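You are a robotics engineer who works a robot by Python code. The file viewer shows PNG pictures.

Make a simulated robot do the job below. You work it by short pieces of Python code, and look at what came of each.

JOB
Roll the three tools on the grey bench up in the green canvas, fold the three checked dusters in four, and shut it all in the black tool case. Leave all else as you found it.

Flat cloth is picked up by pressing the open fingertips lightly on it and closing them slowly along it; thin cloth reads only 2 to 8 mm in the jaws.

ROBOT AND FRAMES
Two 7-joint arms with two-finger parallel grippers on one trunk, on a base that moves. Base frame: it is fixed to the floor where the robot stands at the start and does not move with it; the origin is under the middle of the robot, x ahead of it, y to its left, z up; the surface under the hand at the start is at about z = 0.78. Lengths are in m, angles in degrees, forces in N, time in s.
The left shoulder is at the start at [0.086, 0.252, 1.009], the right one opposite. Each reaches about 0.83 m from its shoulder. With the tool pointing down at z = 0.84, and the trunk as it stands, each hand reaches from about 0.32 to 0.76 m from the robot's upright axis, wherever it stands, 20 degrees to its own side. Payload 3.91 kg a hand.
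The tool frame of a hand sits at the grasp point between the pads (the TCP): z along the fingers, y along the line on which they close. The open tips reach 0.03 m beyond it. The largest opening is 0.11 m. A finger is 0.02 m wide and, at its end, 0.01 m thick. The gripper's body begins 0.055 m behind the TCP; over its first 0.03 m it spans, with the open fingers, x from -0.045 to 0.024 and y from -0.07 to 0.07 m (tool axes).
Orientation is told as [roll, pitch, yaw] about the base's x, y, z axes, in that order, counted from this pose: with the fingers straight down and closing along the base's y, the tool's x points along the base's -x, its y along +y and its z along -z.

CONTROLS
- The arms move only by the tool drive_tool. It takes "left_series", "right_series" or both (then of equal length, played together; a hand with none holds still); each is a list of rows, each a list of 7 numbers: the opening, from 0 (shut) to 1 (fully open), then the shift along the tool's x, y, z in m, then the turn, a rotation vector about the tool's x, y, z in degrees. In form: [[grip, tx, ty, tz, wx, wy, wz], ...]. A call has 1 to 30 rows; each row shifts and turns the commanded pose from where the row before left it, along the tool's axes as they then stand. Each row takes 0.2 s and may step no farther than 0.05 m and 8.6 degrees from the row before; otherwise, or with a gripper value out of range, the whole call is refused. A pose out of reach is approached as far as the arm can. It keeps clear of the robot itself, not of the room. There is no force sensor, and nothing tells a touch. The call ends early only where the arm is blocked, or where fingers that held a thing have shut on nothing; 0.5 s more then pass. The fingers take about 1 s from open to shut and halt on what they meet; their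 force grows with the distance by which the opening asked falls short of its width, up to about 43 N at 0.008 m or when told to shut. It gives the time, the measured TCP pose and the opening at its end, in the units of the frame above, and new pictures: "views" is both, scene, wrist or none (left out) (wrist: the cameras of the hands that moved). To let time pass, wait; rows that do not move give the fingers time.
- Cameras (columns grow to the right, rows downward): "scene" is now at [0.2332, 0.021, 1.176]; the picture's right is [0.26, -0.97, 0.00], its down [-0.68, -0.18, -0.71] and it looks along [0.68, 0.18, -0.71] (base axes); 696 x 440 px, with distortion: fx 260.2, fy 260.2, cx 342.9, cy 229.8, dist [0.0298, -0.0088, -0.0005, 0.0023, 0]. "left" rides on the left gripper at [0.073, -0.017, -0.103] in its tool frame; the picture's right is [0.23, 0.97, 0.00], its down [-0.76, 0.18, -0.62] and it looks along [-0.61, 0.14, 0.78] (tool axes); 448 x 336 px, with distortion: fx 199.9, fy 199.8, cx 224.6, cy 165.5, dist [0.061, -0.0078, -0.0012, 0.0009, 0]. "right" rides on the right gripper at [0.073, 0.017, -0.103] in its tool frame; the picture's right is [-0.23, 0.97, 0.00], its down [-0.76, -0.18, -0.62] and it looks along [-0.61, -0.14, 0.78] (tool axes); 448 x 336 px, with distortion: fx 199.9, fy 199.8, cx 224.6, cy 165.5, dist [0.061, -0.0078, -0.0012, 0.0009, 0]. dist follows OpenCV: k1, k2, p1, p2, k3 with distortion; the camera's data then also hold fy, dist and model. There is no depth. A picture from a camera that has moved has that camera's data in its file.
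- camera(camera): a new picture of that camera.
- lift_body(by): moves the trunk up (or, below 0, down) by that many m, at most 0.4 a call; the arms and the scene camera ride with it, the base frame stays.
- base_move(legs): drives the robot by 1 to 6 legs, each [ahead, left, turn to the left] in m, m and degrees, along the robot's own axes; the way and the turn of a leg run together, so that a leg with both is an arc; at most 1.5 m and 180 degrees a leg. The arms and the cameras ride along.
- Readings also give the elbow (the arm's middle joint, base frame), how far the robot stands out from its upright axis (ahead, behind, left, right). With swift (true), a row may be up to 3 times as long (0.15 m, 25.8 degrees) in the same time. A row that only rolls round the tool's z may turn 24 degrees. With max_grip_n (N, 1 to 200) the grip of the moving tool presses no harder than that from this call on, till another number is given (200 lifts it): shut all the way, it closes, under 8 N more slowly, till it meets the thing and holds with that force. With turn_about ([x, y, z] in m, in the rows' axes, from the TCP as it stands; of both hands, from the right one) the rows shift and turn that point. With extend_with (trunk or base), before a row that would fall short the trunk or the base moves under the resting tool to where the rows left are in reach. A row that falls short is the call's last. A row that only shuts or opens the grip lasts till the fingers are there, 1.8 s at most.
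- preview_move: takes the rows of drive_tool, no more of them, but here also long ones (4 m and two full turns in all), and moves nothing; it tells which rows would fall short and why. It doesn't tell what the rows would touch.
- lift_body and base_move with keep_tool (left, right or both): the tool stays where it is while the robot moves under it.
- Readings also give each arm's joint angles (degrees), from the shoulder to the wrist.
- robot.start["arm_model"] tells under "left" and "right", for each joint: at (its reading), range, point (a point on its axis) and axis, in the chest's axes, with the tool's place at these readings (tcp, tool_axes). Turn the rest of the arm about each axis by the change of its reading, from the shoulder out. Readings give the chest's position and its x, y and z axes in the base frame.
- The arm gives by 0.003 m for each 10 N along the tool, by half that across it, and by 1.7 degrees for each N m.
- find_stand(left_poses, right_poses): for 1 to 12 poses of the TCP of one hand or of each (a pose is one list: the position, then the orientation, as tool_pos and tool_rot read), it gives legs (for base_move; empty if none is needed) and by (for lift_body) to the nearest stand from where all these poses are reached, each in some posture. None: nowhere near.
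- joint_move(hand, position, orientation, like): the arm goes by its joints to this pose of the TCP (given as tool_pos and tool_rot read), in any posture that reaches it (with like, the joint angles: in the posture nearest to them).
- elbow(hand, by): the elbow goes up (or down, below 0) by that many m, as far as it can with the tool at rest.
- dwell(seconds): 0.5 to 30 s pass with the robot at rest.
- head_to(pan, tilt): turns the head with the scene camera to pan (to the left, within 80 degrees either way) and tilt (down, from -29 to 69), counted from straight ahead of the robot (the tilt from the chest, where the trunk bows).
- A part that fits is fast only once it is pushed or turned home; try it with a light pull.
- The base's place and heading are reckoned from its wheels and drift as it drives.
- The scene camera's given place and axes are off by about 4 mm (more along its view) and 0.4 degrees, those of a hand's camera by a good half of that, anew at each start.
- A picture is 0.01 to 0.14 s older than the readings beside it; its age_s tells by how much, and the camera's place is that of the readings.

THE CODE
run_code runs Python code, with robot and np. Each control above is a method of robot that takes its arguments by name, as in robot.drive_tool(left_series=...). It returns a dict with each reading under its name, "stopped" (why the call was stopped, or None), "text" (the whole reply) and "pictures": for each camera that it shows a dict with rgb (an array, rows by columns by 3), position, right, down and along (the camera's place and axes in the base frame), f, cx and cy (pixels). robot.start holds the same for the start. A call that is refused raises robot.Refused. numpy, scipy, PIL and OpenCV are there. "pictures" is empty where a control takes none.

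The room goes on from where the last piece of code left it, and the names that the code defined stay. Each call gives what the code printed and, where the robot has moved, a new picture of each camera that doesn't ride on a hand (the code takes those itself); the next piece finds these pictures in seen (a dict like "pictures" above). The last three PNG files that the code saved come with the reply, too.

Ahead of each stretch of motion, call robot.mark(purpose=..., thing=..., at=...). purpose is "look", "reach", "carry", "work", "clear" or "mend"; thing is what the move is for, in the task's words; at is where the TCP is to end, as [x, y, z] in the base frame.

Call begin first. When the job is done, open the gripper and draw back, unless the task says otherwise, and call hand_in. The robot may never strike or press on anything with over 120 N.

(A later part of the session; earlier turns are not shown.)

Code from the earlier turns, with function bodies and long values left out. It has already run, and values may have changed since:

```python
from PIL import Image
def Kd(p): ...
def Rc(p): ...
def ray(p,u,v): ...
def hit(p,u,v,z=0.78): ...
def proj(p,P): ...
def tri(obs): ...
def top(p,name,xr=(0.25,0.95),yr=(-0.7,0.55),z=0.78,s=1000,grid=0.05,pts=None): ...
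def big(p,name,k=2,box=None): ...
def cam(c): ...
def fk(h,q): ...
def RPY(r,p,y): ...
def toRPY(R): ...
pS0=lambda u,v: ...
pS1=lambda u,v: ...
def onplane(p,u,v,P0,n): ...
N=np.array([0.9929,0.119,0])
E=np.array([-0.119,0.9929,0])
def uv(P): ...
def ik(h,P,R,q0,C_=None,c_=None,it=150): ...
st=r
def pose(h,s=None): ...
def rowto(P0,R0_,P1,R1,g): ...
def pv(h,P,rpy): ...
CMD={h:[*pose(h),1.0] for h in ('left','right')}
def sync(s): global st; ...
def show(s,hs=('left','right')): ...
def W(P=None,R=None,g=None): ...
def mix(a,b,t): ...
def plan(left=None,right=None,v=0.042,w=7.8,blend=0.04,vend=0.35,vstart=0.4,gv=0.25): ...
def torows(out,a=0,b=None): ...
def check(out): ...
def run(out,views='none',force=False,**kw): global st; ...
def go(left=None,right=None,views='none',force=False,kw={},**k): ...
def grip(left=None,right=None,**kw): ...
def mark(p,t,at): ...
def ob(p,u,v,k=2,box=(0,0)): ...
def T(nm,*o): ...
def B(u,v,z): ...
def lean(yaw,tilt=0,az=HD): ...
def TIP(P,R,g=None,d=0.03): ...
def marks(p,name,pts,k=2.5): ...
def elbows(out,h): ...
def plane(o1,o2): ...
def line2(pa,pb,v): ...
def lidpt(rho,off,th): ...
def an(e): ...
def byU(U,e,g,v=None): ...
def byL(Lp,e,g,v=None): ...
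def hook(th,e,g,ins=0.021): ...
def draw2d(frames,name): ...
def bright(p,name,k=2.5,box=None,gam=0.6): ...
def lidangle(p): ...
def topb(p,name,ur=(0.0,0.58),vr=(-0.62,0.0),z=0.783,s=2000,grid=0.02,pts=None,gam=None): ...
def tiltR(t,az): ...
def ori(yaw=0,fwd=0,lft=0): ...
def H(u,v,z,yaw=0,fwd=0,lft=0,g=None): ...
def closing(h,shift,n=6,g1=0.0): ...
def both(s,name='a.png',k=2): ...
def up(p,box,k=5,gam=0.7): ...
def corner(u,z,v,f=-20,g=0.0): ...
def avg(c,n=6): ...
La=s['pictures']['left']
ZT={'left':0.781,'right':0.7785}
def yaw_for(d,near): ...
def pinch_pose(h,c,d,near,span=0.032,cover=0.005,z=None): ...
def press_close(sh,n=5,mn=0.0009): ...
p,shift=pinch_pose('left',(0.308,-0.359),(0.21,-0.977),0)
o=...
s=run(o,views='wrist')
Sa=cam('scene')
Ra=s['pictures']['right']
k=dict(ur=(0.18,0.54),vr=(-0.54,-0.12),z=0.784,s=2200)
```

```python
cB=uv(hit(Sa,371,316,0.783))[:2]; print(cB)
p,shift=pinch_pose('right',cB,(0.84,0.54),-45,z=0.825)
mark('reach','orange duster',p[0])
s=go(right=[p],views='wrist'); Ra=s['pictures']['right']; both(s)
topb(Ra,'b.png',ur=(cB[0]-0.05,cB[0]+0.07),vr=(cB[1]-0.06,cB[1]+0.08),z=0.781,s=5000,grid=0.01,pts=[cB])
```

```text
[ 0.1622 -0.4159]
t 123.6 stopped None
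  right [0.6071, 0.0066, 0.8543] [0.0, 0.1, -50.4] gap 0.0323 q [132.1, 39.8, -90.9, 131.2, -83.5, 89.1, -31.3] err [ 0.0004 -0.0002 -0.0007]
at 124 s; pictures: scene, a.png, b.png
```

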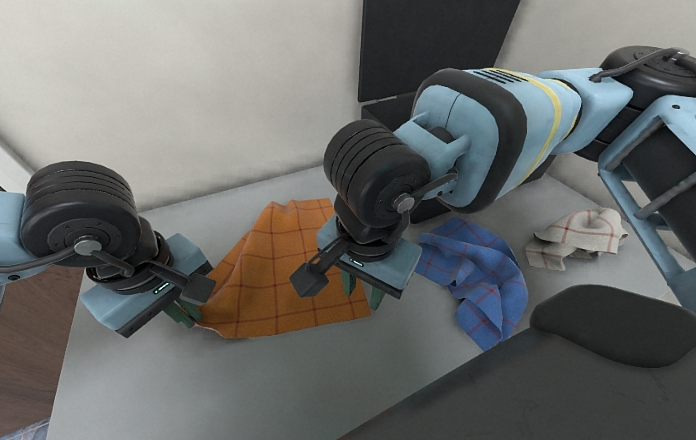

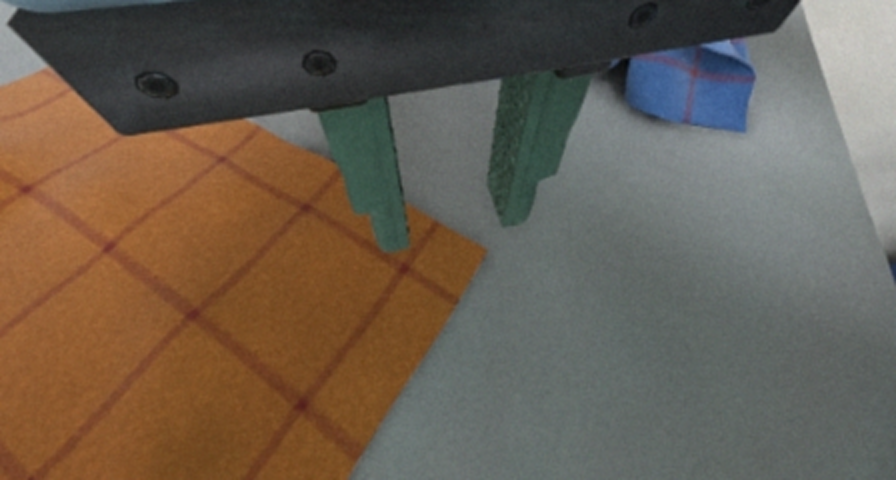

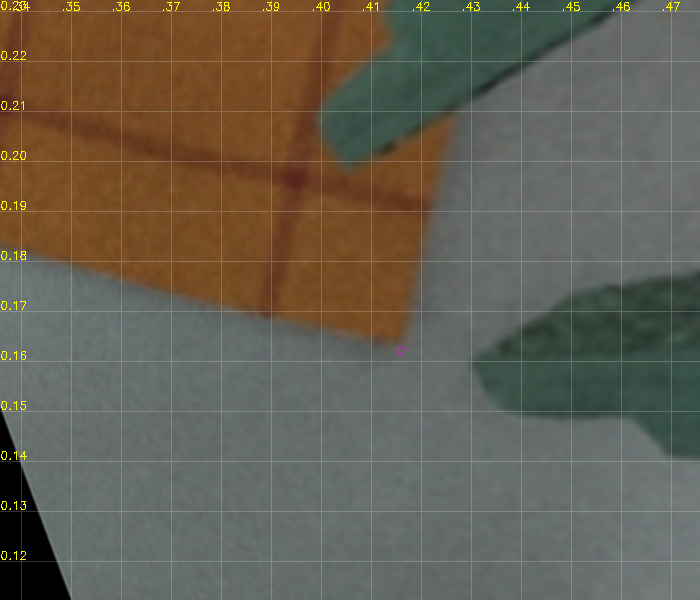

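```python
p,shift=pinch_pose('right',(0.1635,-0.416),(0.84,0.54),-45)
mark('reach','orange duster',p[0])
s=go(right=[p],v=0.022,vend=0.2)
s=press_close({'right':shift}); both(s,'a.png')
assert s['right_finger_gap']>0.0005
VC=-0.285
def two(pts,half,vc=None,yaw=45,dz=0.0012):
    vc=VC if vc is None else vc
    return dict(left=[H(u,vc+half,z+dz,yaw,f) for u,z,f in pts],right=[H(u,vc-half,z-dz,-yaw,f) for u,z,f in pts])
o=plan(**two([(0.24,0.83,0),(0.28,0.97,10),(0.29,1.07,22)],0.113),v=0.035,blend=0.05)
print(check(o)); print(elbows(o,'right')[-1].round(3))
```

```text
t 124.7 stopped None
  right [0.6088, 0.0064, 0.8118] [0.3, 0.0, -50.4] gap 0.032 q [128.9, 39.7, -95.5, 131.5, -90.2, 85.6, -31.0] err [ 0.0008 -0.0004  0.0033]
t 126.2 stopped None
  right [0.6201, 0.0173, 0.8119] [0.2, -0.1, -50.3] gap 0.0 q [128.7, 37.6, -95.2, 128.3, -90.0, 85.9, -32.3] err [-0.0003  0.0003  0.0034]
Traceback (most recent call last):
  File "code56", line 6, in <module>
    assert s['right_finger_gap']>0.0005
           ^^^^^^^^^^^^^^^^^^^^^^^^^^^^
AssertionError
at 126 s; pictures: scene, a.png
```

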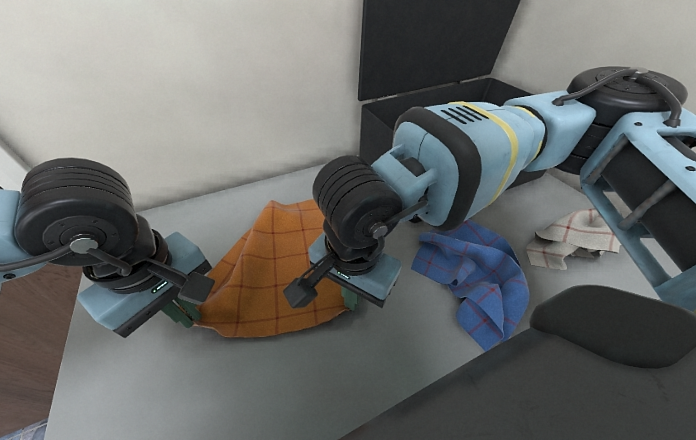

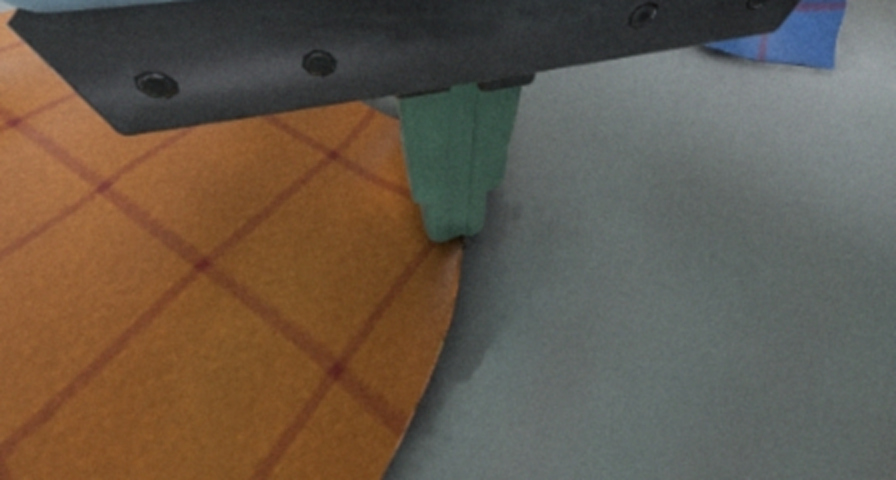

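```python
VC=-0.285
def two(pts,half,vc=None,yaw=45,dz=0.0007):
    vc=VC if vc is None else vc
    return dict(left=[H(u,vc+half,z+dz,yaw,f) for u,z,f in pts],right=[H(u,vc-half,z-dz,-yaw,f) for u,z,f in pts])
o=plan(**two([(0.24,0.83,0),(0.28,0.97,10),(0.29,1.07,22)],0.113),v=0.035,blend=0.05)
print(check(o)); print(elbows(o,'right')[-1].round(3))
s=robot.head_to(pan=0,tilt=48)
mark('work','orange duster',H(0.24,VC-0.113,0.84)[0])
s=go(**two([(0.235,0.84,0)],0.112),v=0.025,views='wrist'); both(s)
```

```text
every row is in reach
[  0.137  -0.678   1.165   0.    155.753  32.779 -79.104 105.659 -78.631
 102.885 -60.048]
t 129.1 stopped None
  left [0.634, 0.2437, 0.8701] [0.1, 0.0, 51.6] gap 0.0022 q [139.8, 31.5, -97.2, 117.1, -78.6, 84.9, -51.0] err [ 0.0001  0.0005 -0.0006]
  right [0.661, 0.0212, 0.8694] [-0.1, 0.1, -38.1] gap 0.0 q [133.8, 36.7, -90.7, 119.4, -81.7, 90.5, -52.3] err [0.0004 0.0004 0.0001]
at 129 s; pictures: scene, a.png
```

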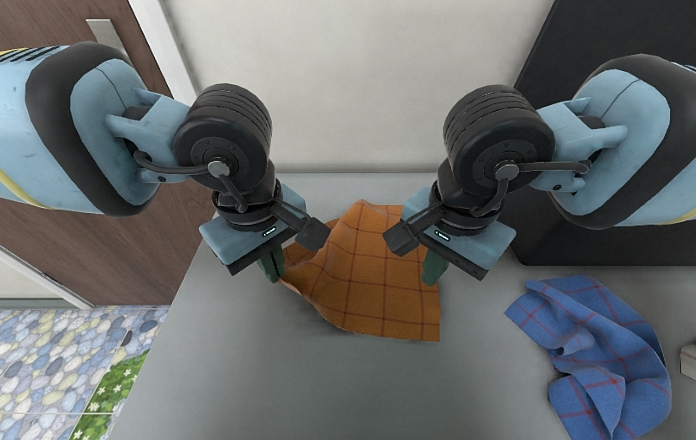

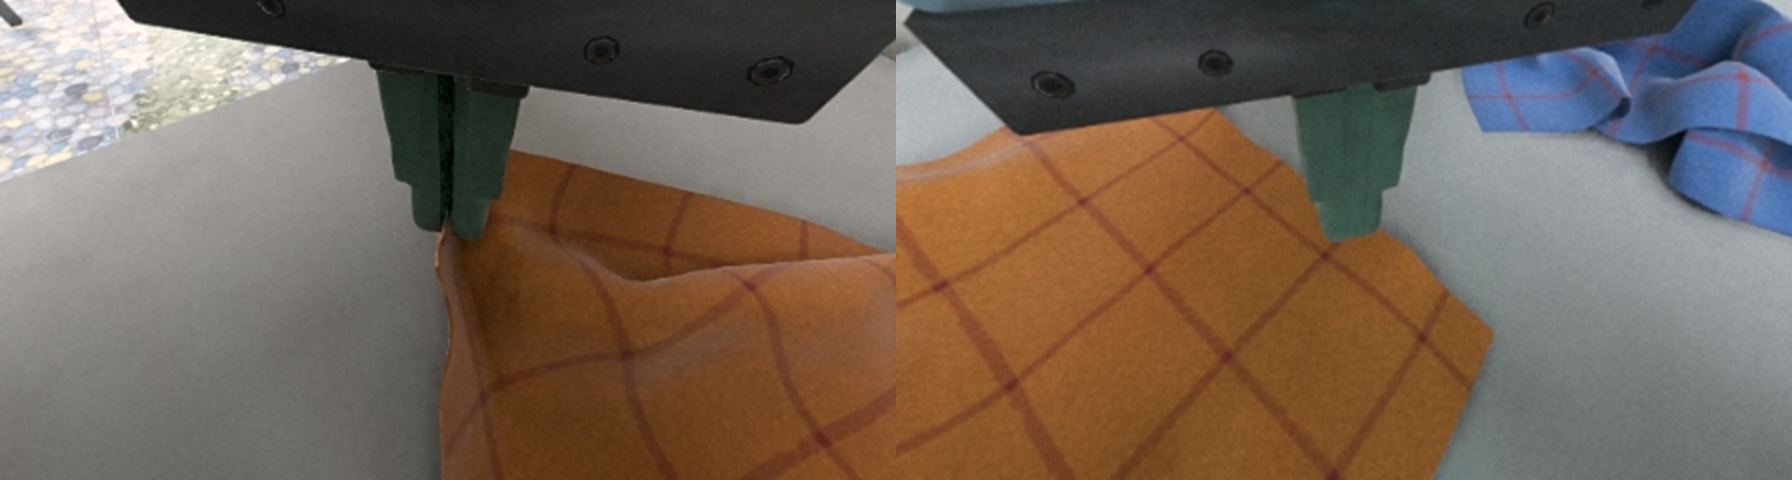

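```python
def fl(s_,h,x,y,k=2):
    if len([c for c in ('left','right') if c in s_['pictures']])==2 and h=='right': x-=448*k
    return (s_['pictures'][h],448-(x+0.5)/k-0.5,240-(y+0.5)/k-0.5)
cB=uv(hit(*fl(s,'right',1492,333),z=0.782))[:2]; e1=uv(hit(*fl(s,'right',1440,470),z=0.782))[:2]-cB; e2=uv(hit(*fl(s,'right',1400,245),z=0.782))[:2]-cB
d=e1/np.linalg.norm(e1)+e2/np.linalg.norm(e2); print(cB,d/np.linalg.norm(d))
p,shift=pinch_pose('right',cB,d,-45,span=0.043,cover=0.008,z=0.7803)
mark('mend','orange duster',p[0])
s=go(right=[(p[0]+[0,0,0.025],p[1],p[2]),p],v=0.02,vend=0.2,blend=0.015,gv=0.2,views='wrist'); both(s,'a.png')
s=press_close({'right':shift},7); both(s,'b.png')
```

```text
[ 0.165  -0.4094] [0.8082 0.5889]
t 130.9 stopped None
  right [0.6152, 0.0202, 0.8118] [0.2, -0.1, -47.0] gap 0.0425 q [128.6, 37.0, -95.7, 128.9, -90.3, 85.4, -34.2] err [ 0.0011 -0.      0.0015]
t 132.7 stopped None
  right [0.6297, 0.0349, 0.812] [0.2, 0.0, -47.1] gap 0.0 q [128.3, 34.3, -95.3, 124.6, -90.0, 85.5, -35.8] err [-0.0002  0.      0.0017]
at 133 s; pictures: scene, a.png, b.png
```

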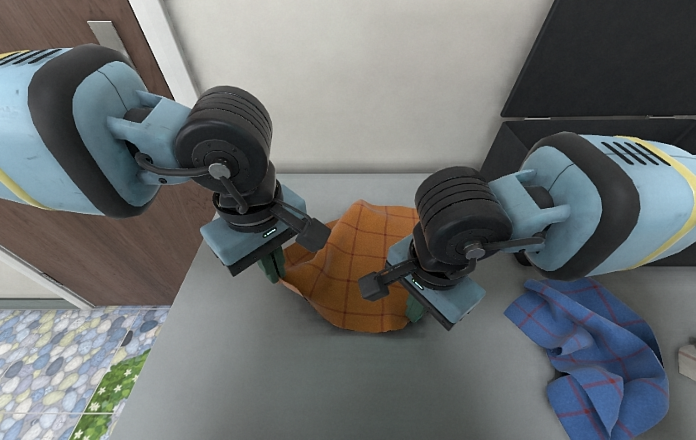

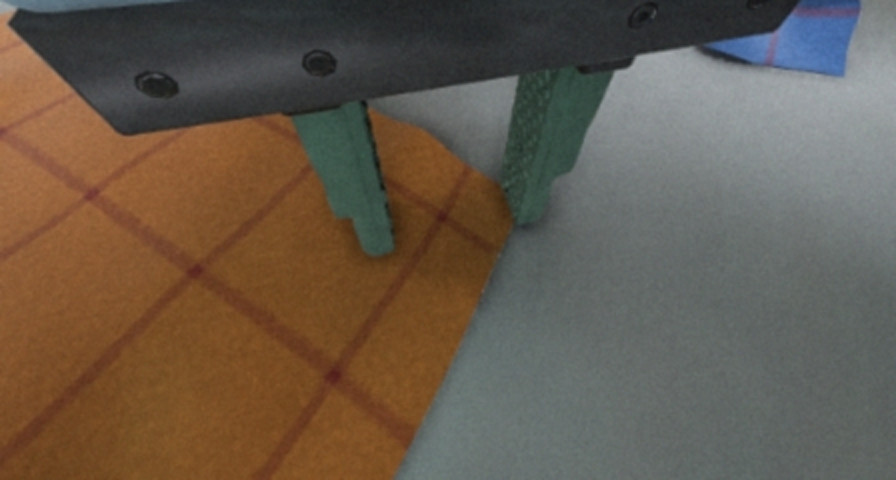

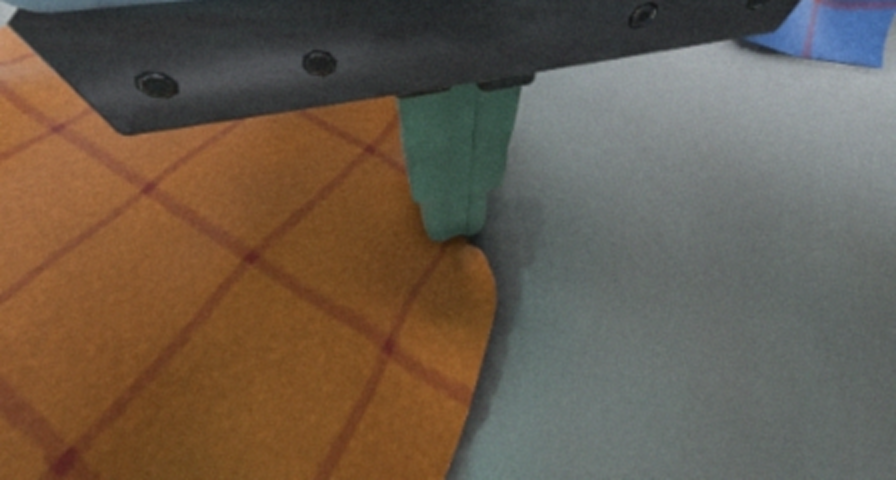

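```python
mark('mend','orange duster',H(0.185,-0.385,0.815,-12)[0])
s=go(right=[H(0.205,-0.381,0.805,-50,g=0.1),H(0.185,-0.385,0.815,-12,g=0.33)],v=0.02,blend=0.012,views='wrist'); Ra=s['pictures']['right']; both(s)
topb(Ra,'b.png',ur=(0.12,0.26),vr=(-0.46,-0.30),z=0.782,s=5000,grid=0.01)
```

```text
t 134.8 stopped None
  right [0.6103, 0.0266, 0.8443] [0.0, 0.3, -4.9] gap 0.037 q [130.8, 35.9, -91.1, 128.7, -84.8, 88.8, -75.5] err [ 0.0008 -0.0001 -0.0007]
at 135 s; pictures: scene, a.png, b.png
```

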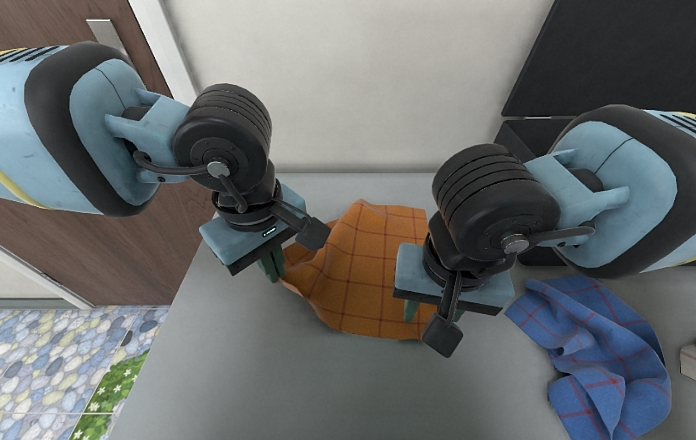

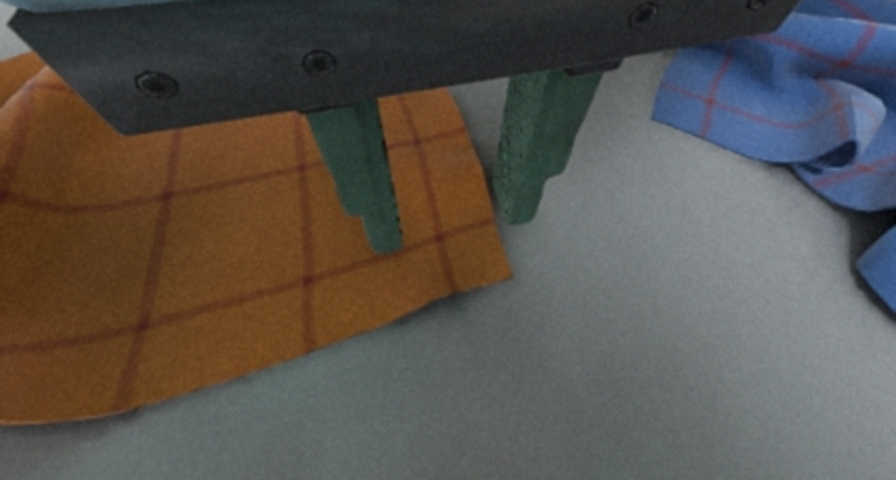

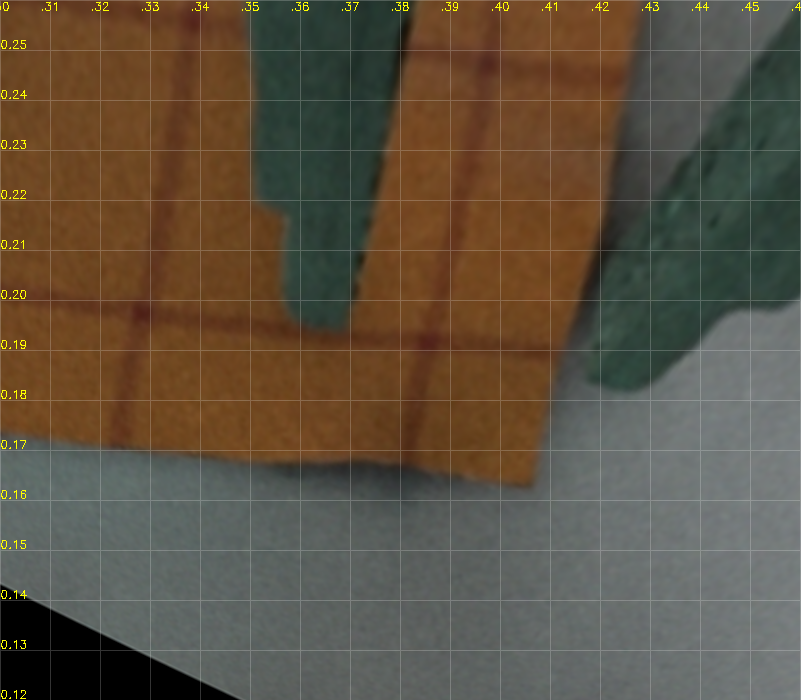

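```python
ZT['right']=0.7798
p,shift=pinch_pose('right',(0.171,-0.408),(0.1,0.995),0,span=0.038,cover=0.004)
mark('mend','orange duster',p[0])
s=go(right=[p],v=0.018,vend=0.2,views='wrist'); both(s,'a.png')
s=press_close({'right':shift},6); both(s,'b.png')
```

```text
t 136.2 stopped None
  right [0.5996, 0.0262, 0.812] [0.1, 0.0, 0.9] gap 0.037 q [128.6, 35.6, -94.5, 131.0, -89.6, 86.2, -78.7] err [0.0017 0.001  0.0022]
t 137.9 stopped None
  right [0.5985, 0.0449, 0.8124] [0.1, -0.1, 1.1] gap 0.0018 q [128.3, 32.0, -94.1, 129.1, -89.7, 86.4, -77.2] err [0.001  0.0007 0.0026]
at 138 s; pictures: scene, a.png, b.png
```

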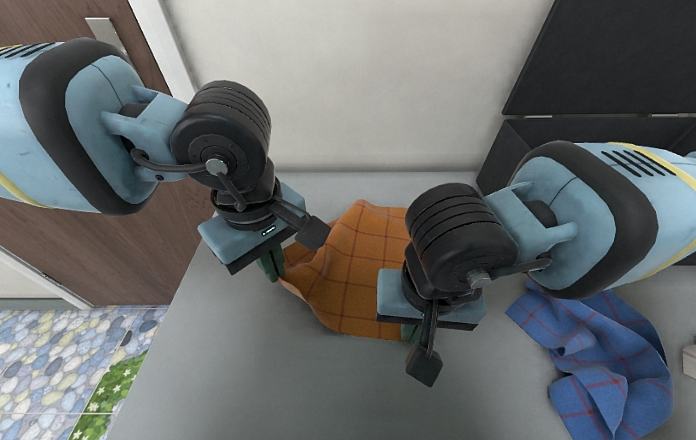

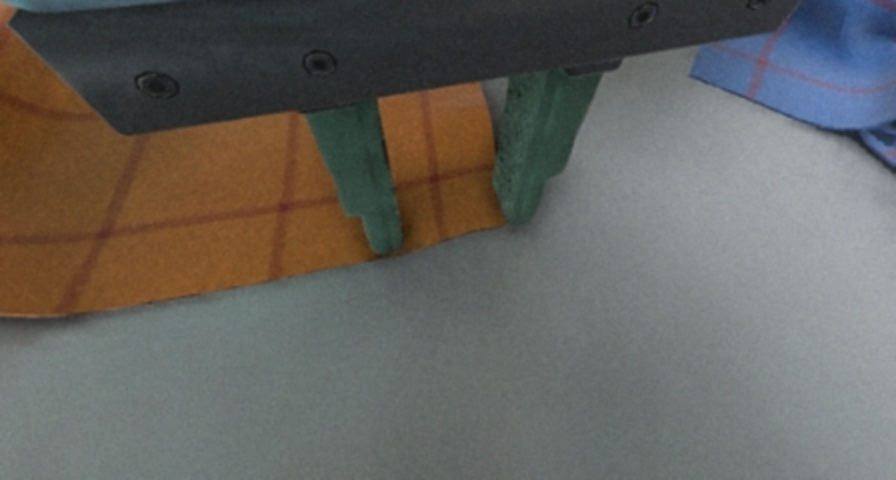

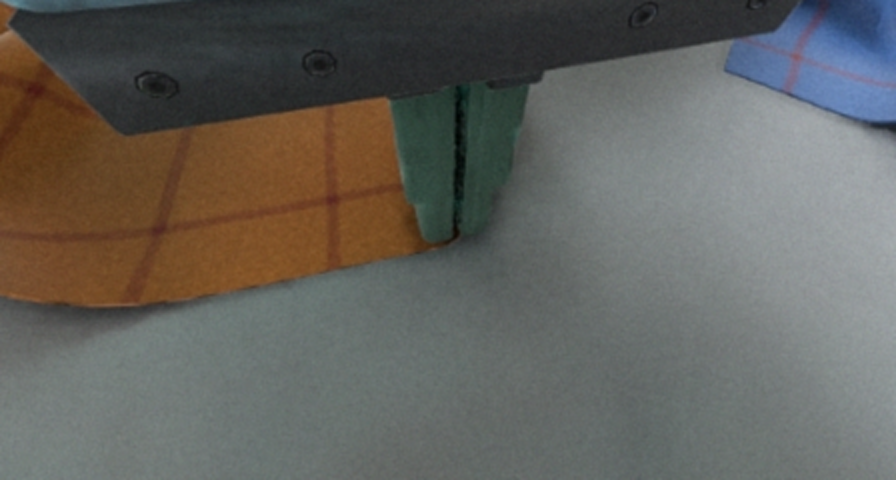

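```python
VC=-0.285
def two(pts,vl,vr,yl,yr,off=0.0):
    # pts: (u,z,fwd,k); off: how much farther from the held edge the left pinch is; k=0 hanging, 1 lying
    return dict(left=[H(u+off/2*k,vl,z-off/2*(1-k),yl,f) for u,z,f,k in pts],right=[H(u-off/2*k,vr,z+off/2*(1-k),yr,f) for u,z,f,k in pts])
cfg=(VC+0.114,VC-0.099,45,0,0.014)
o=plan(**two([(0.225,0.86,0,0.5),(0.275,0.98,10,0),(0.27,1.075,22,0)],*cfg),v=0.035,blend=0.05)
print(check(o))
mark('work','orange duster',o['right'][-1][0])
s=run(o,views='wrist'); both(s); big(cam('scene'),'b.png',3,(130,40,570,400))
```

```text
right hand would fall short: row 11 (row 11: the arm would meet the robot's body; short by 0.013 m and 2.0 degrees; the last pose is in reach with the trunk moved by 0.05 m; with extend_with the robot looks for a place from which the rows are in reach)
Traceback (most recent call last):
  File "code61", line 10, in <module>
    s=run(o,views='wrist'); both(s); big(cam('scene'),'b.png',3,(130,40,570,400))
  File "code9", line 57, in run
    if 'every row is in reach' not in t: raise Exception('PREVIEW: '+t)
                                         ^^^^^^^^^^^^^^^^^^^^^^^^^^^^^^
Exception: PREVIEW: right hand would fall short: row 11 (row 11: the arm would meet the robot's body; short by 0.013 m and 2.0 degrees; the last pose is in reach with the trunk moved by 0.05 m; with extend_with the robot looks for a place from which the rows are in reach)
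at 138 s; pictures: scene
```

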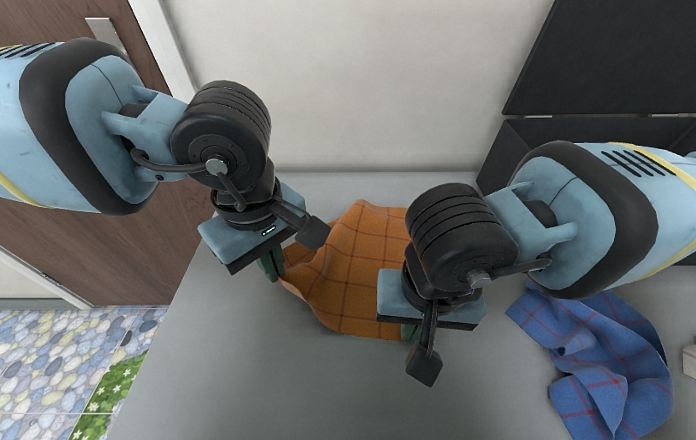

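```python
cfg=(VC+0.114,VC-0.099,35,-10,0.014)
for uu,ff in ((0.285,16),(0.30,18),(0.32,20)):
    o=plan(**two([(0.225,0.86,0,0.5),(0.285,0.98,8,0),(uu,1.07,ff,0)],*cfg),v=0.035,blend=0.05); t=check(o); print(uu,ff,t)
    if 'every' in t: break
mark('work','orange duster',o['right'][-1][0])
s=run(o,views='wrist'); both(s); big(cam('scene'),'b.png',3,(130,40,570,400))
```

```text
0.285 16 every row is in reach
time: 139.2
left_tool_pos: [0.6358, 0.2462, 0.9055]
left_tool_rot: [-0.9, -1.2, 42.5]
left_finger_gap: 0.0022
left_joint angles: [143.2, 32.0, -94.6, 116.5, -75.6, 87.5, -60.8]
left_elbow: [0.532, 0.5381, 1.099]
right_tool_pos: [0.654, 0.0345, 0.91]
right_tool_rot: [0.4, -1.3, -2.7]
right_finger_gap: 0.0
right_joint angles: [137.6, 34.3, -87.3, 118.6, -77.6, 93.3, -85.5]
right_elbow: [0.6311, -0.2741, 1.0739]
left joints allow a turn about the tool's z of: [110.0, -240.0]
right joints allow a turn about the tool's z of: [270.0, -90.0]
trunk travel left (down, up): [-0.269, 0.245]
robot x, y, heading: [0.216, 0.0928, 7.1]
stands out: [0.49, 0.32, 0.46, 0.48]
chest position: [0.282, 0.102, 1.0213]
chest axes: [[0.8113, 0.0986, -0.5763], [-0.1207, 0.9927, 0.0], [0.5721, 0.0696, 0.8172]]
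head pan, tilt: [0.0, 48.0]
stopped in row 5 (right hand): the held thing left the tool; the commanded pose is now the measured one
t 139.2 stopped stopped in row 5 (right hand): the held thing left the tool; the commanded pose is now the measured one
  left [0.6358, 0.2462, 0.9055] [-0.9, -1.2, 42.5] gap 0.0022 q [143.2, 32.0, -94.6, 116.5, -75.6, 87.5, -60.8] err [-0.0393 -0.0039 -0.1863]
  right [0.654, 0.0345, 0.91] [0.4, -1.3, -2.7] gap 0.0 q [137.6, 34.3, -87.3, 118.6, -77.6, 93.3, -85.5] err [-0.0465 -0.0042 -0.1958]
Traceback (most recent call last):
  File "code62", line 7, in <module>
    s=run(o,views='wrist'); both(s); big(cam('scene'),'b.png',3,(130,40,570,400))
  File "code9", line 64, in run
    print(s['text']); show(s); sync(s); raise Exception('STOPPED '+str(s['stopped']))
                                        ^^^^^^^^^^^^^^^^^^^^^^^^^^^^^^^^^^^^^^^^^^^^^
Exception: STOPPED stopped in row 5 (right hand): the held thing left the tool; the commanded pose is now the measured one
at 139 s; pictures: scene
```

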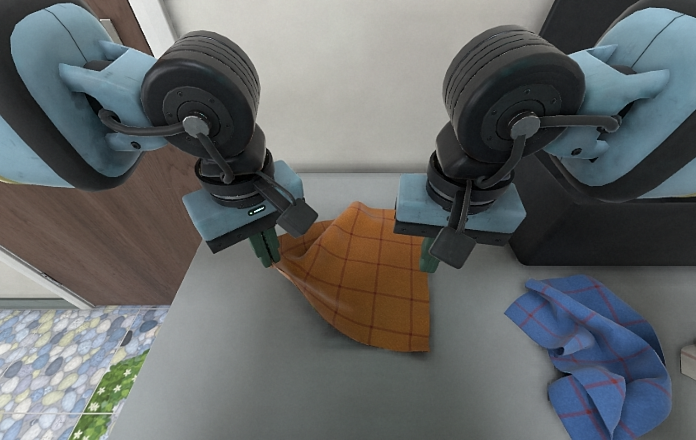

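```python
Sa=avg('scene',3);La=avg('left',3);Ra=avg('right',3)
both({'pictures':{'left':La,'right':Ra}},'a.png')
k=dict(ur=(0.10,0.48),vr=(-0.48,-0.14),z=0.782,s=2400)
Image.fromarray(np.hstack([topb(p,None,**k) for p in (Sa,Ra)])).save('b.png')
Image.fromarray(up(La,(130,30,300,170),6)[::-1,::-1]).save('c.png')
```

```text
at 140 s; pictures: a.png, b.png, c.png
```

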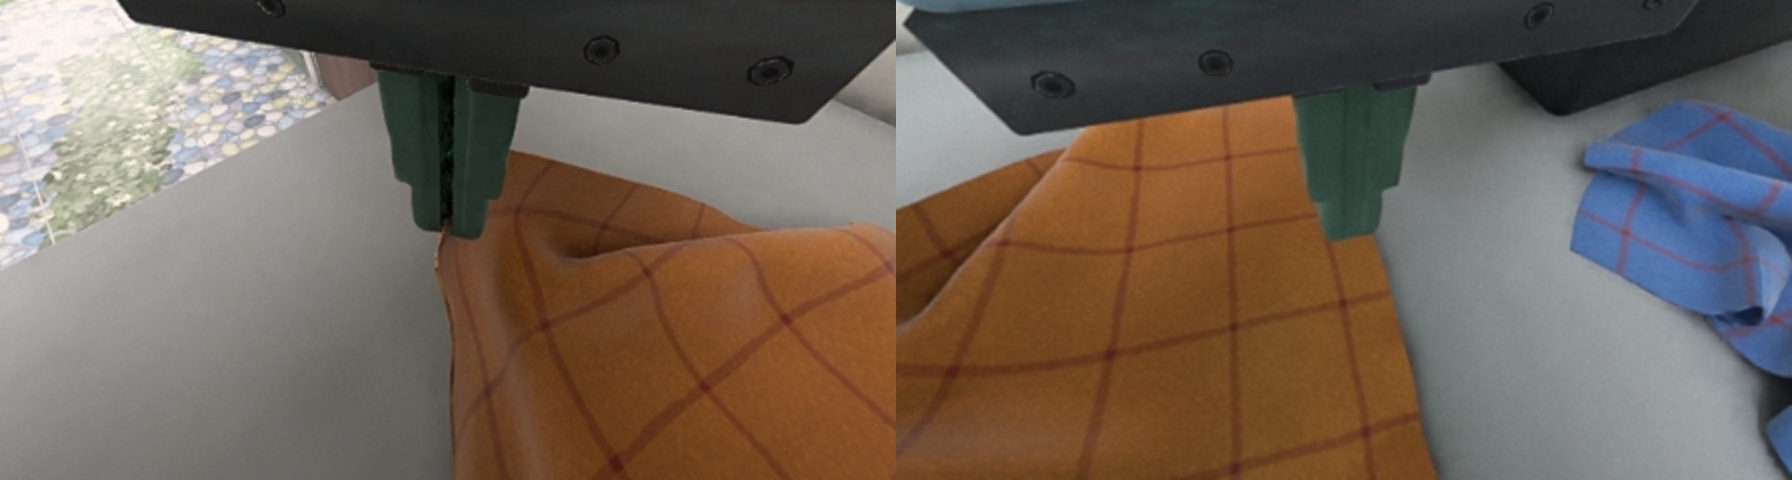

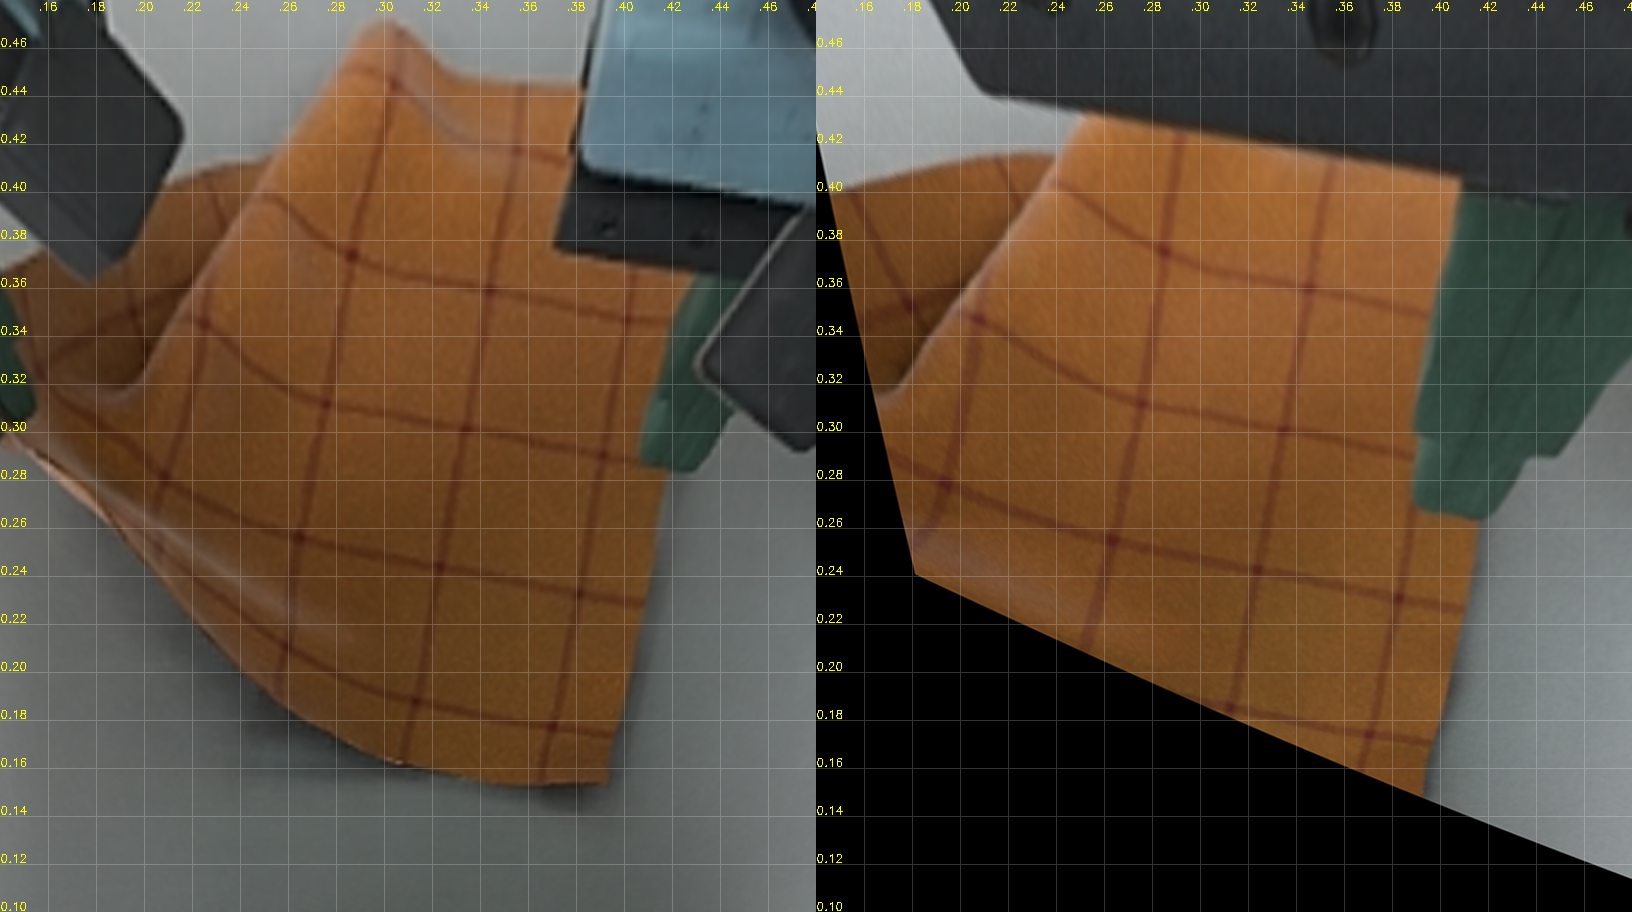

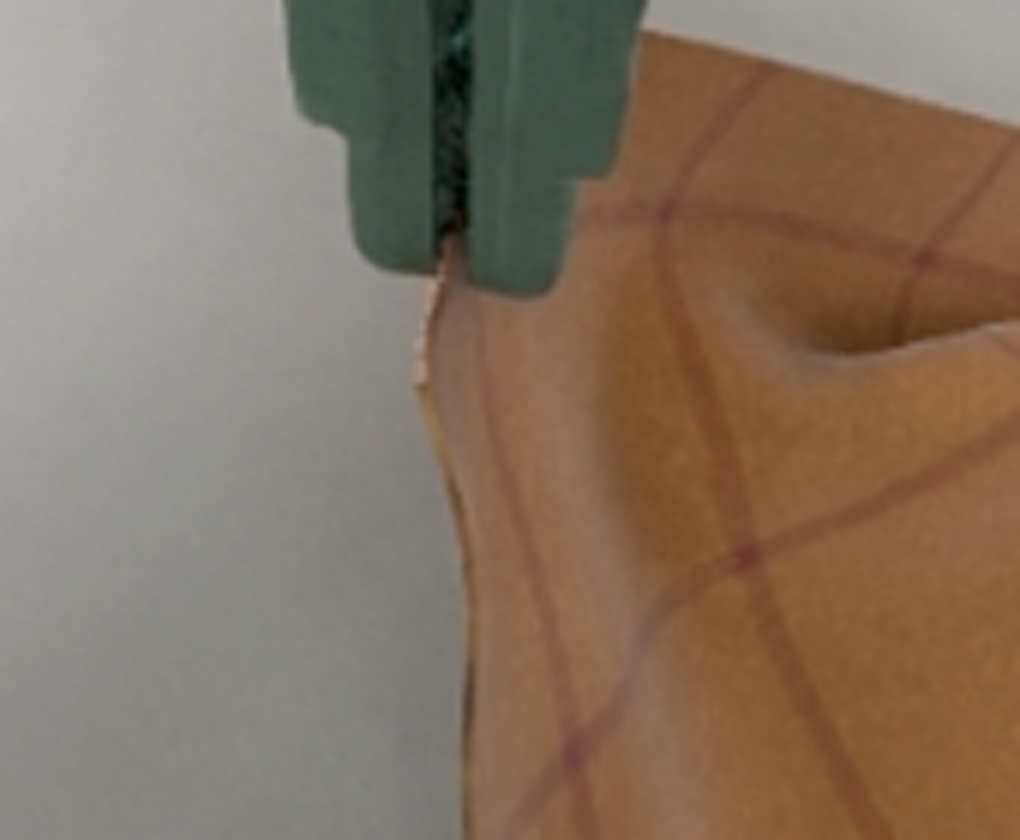

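```python
CMD['left'][2]=0.0; CMD['right'][2]=0.0
p,shift=pinch_pose('right',(0.166,-0.3955),(0.12,0.99),0,span=0.05,cover=0.007,z=0.7803)
mark('mend','orange duster',p[0])
s=go(right=[(p[0]+[0,0,0.025],p[1],p[2]),p],left=[H(0.225,-0.165,0.83,30),None],v=0.025,vend=0.2,blend=0.015,views='wrist'); both(s,'a.png')
s=press_close({'right':shift},10); Ra=s['pictures']['right']
if s['right_finger_gap']>0.001:
    s=go(right=[(CMD['right'][0]+np.array([0,0,0.03])+0.008*N,None,None)],v=0.012,views='wrist')
Image.fromarray(np.hstack([up(p_,(130,40,330,190),4.5)[::-1,::-1] for p_ in (Ra,s['pictures']['right'])])).save('b.png')
```

```text
t 141.5 stopped None
  left [0.6235, 0.2495, 0.8603] [-0.1, 0.0, 36.8] gap 0.0022 q [137.7, 33.1, -97.4, 120.0, -80.9, 84.4, -64.4] err [ 0.0005 -0.0004  0.0003]
  right [0.5919, 0.046, 0.8121] [0.2, 0.0, 0.0] gap 0.049 q [127.6, 31.6, -95.0, 129.8, -90.7, 85.6, -75.0] err [-0.     -0.0001  0.0018]
t 144.0 stopped None
  right [0.5918, 0.0702, 0.8123] [-0.1, 0.0, 0.0] gap 0.0025 q [127.3, 26.8, -94.5, 126.6, -90.4, 86.0, -73.3] err [-0.0002 -0.0009  0.002 ]
t 145.1 stopped None
  right [0.5997, 0.0716, 0.8406] [0.0, 0.1, 0.0] gap 0.0025 q [129.7, 27.0, -91.5, 125.1, -86.1, 88.1, -75.1] err [-0.0002 -0.0004  0.0003]
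at 145 s; pictures: scene, a.png, b.png
```

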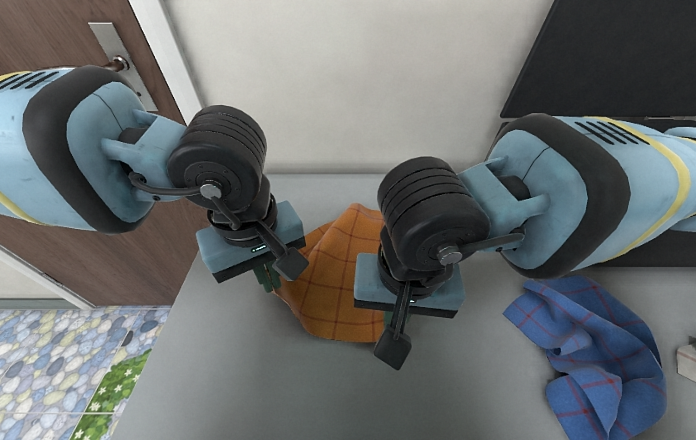

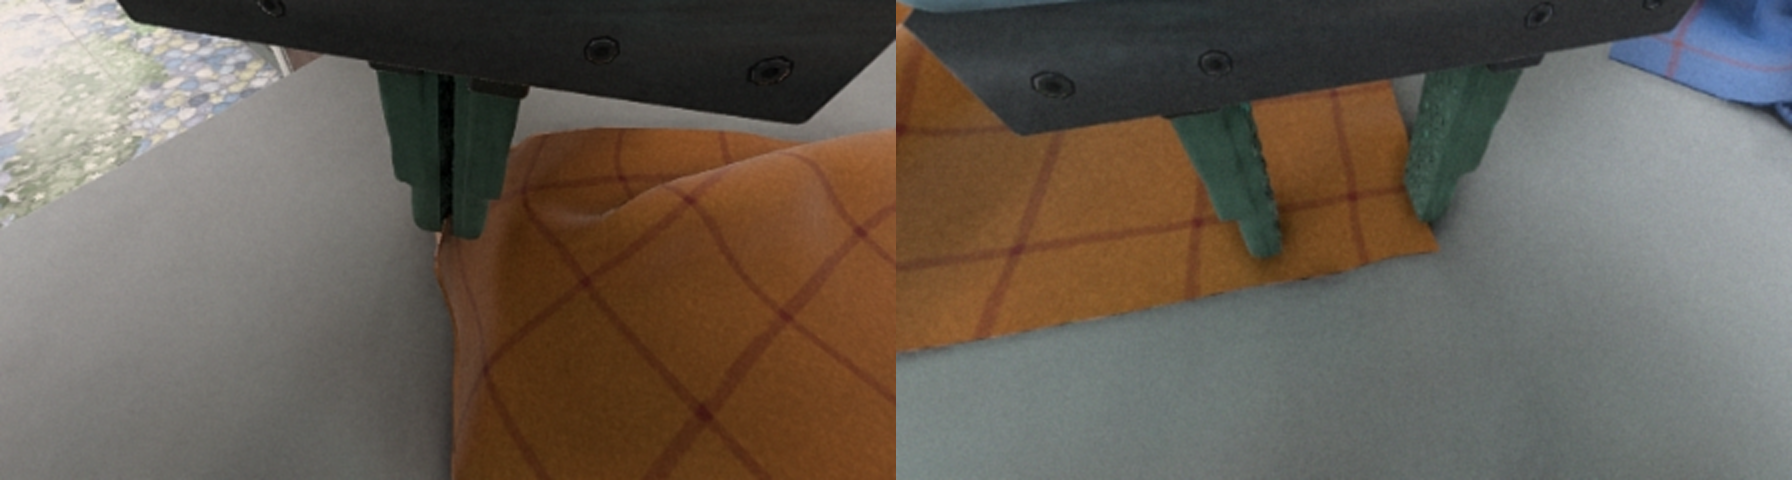

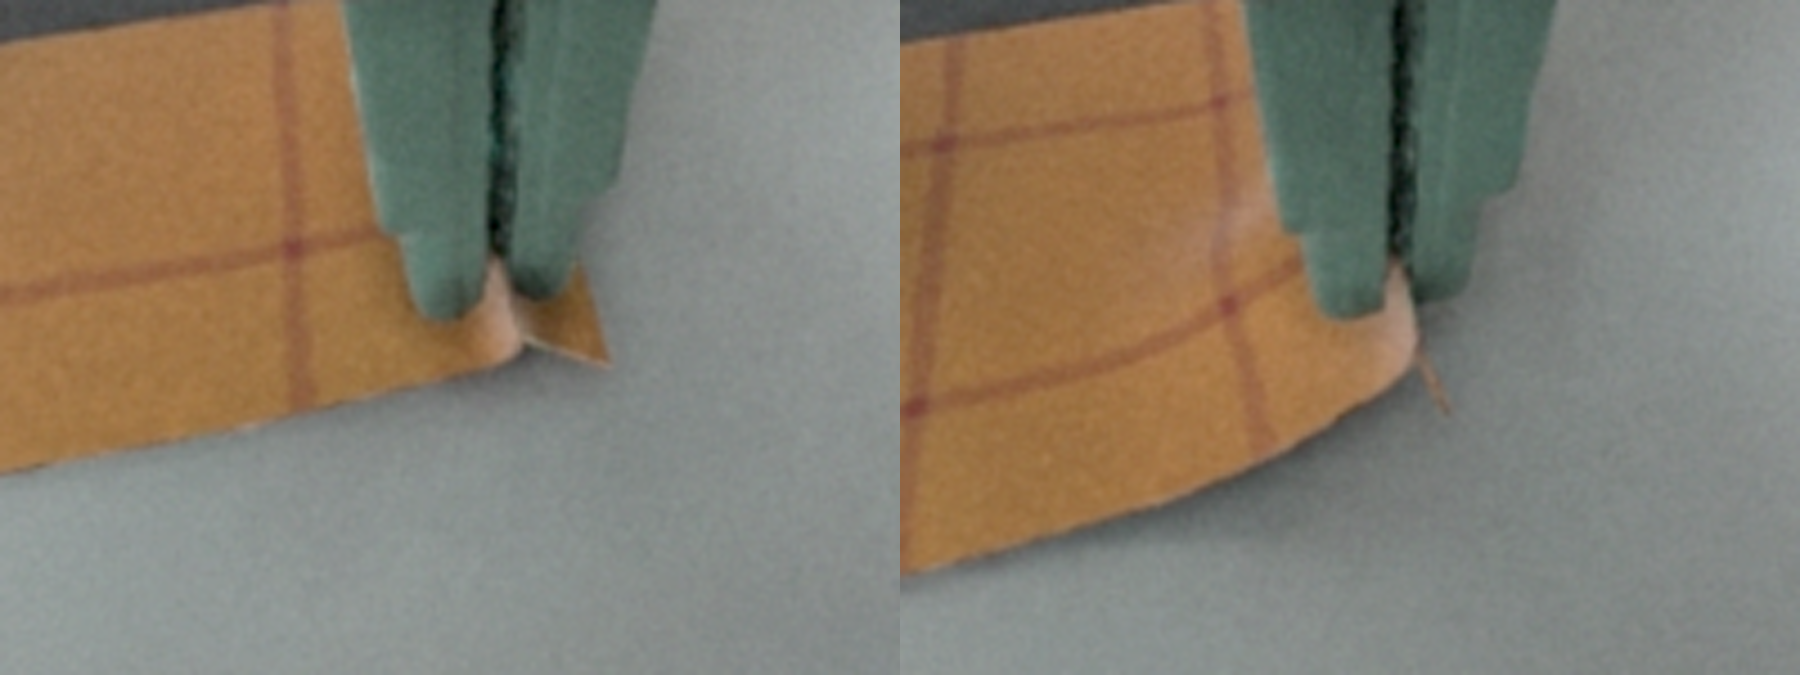

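```python
cfg=(-0.175,-0.367,35,-8,0.012)
for uu,ff in ((0.285,16),(0.30,18),(0.32,20)):
    o=plan(**two([(0.22,0.86,0,0.6),(0.285,0.98,8,0),(uu,1.075,ff,0)],*cfg),v=0.028,blend=0.05); t=check(o); print(uu,ff,t)
    if 'every' in t: break
mark('work','orange duster',o['right'][-1][0])
s=run(o,views='wrist'); both(s); big(cam('scene'),'b.png',3,(130,40,570,400))
```

```text
0.285 16 every row is in reach
t 148.2 stopped None
  left [0.6761, 0.2456, 1.0977] [-9.1, -13.1, 43.0] gap 0.0022 q [158.8, 27.1, -84.6, 99.4, -71.8, 100.6, -70.3] err [ 0.0005 -0.0006 -0.0001]
  right [0.6988, 0.0554, 1.1095] [2.2, -15.7, -1.4] gap 0.0025 q [154.5, 26.0, -77.2, 97.7, -74.7, 106.6, -96.7] err [ 0.0004 -0.0001 -0.0003]
at 149 s; pictures: scene, a.png, b.png
```

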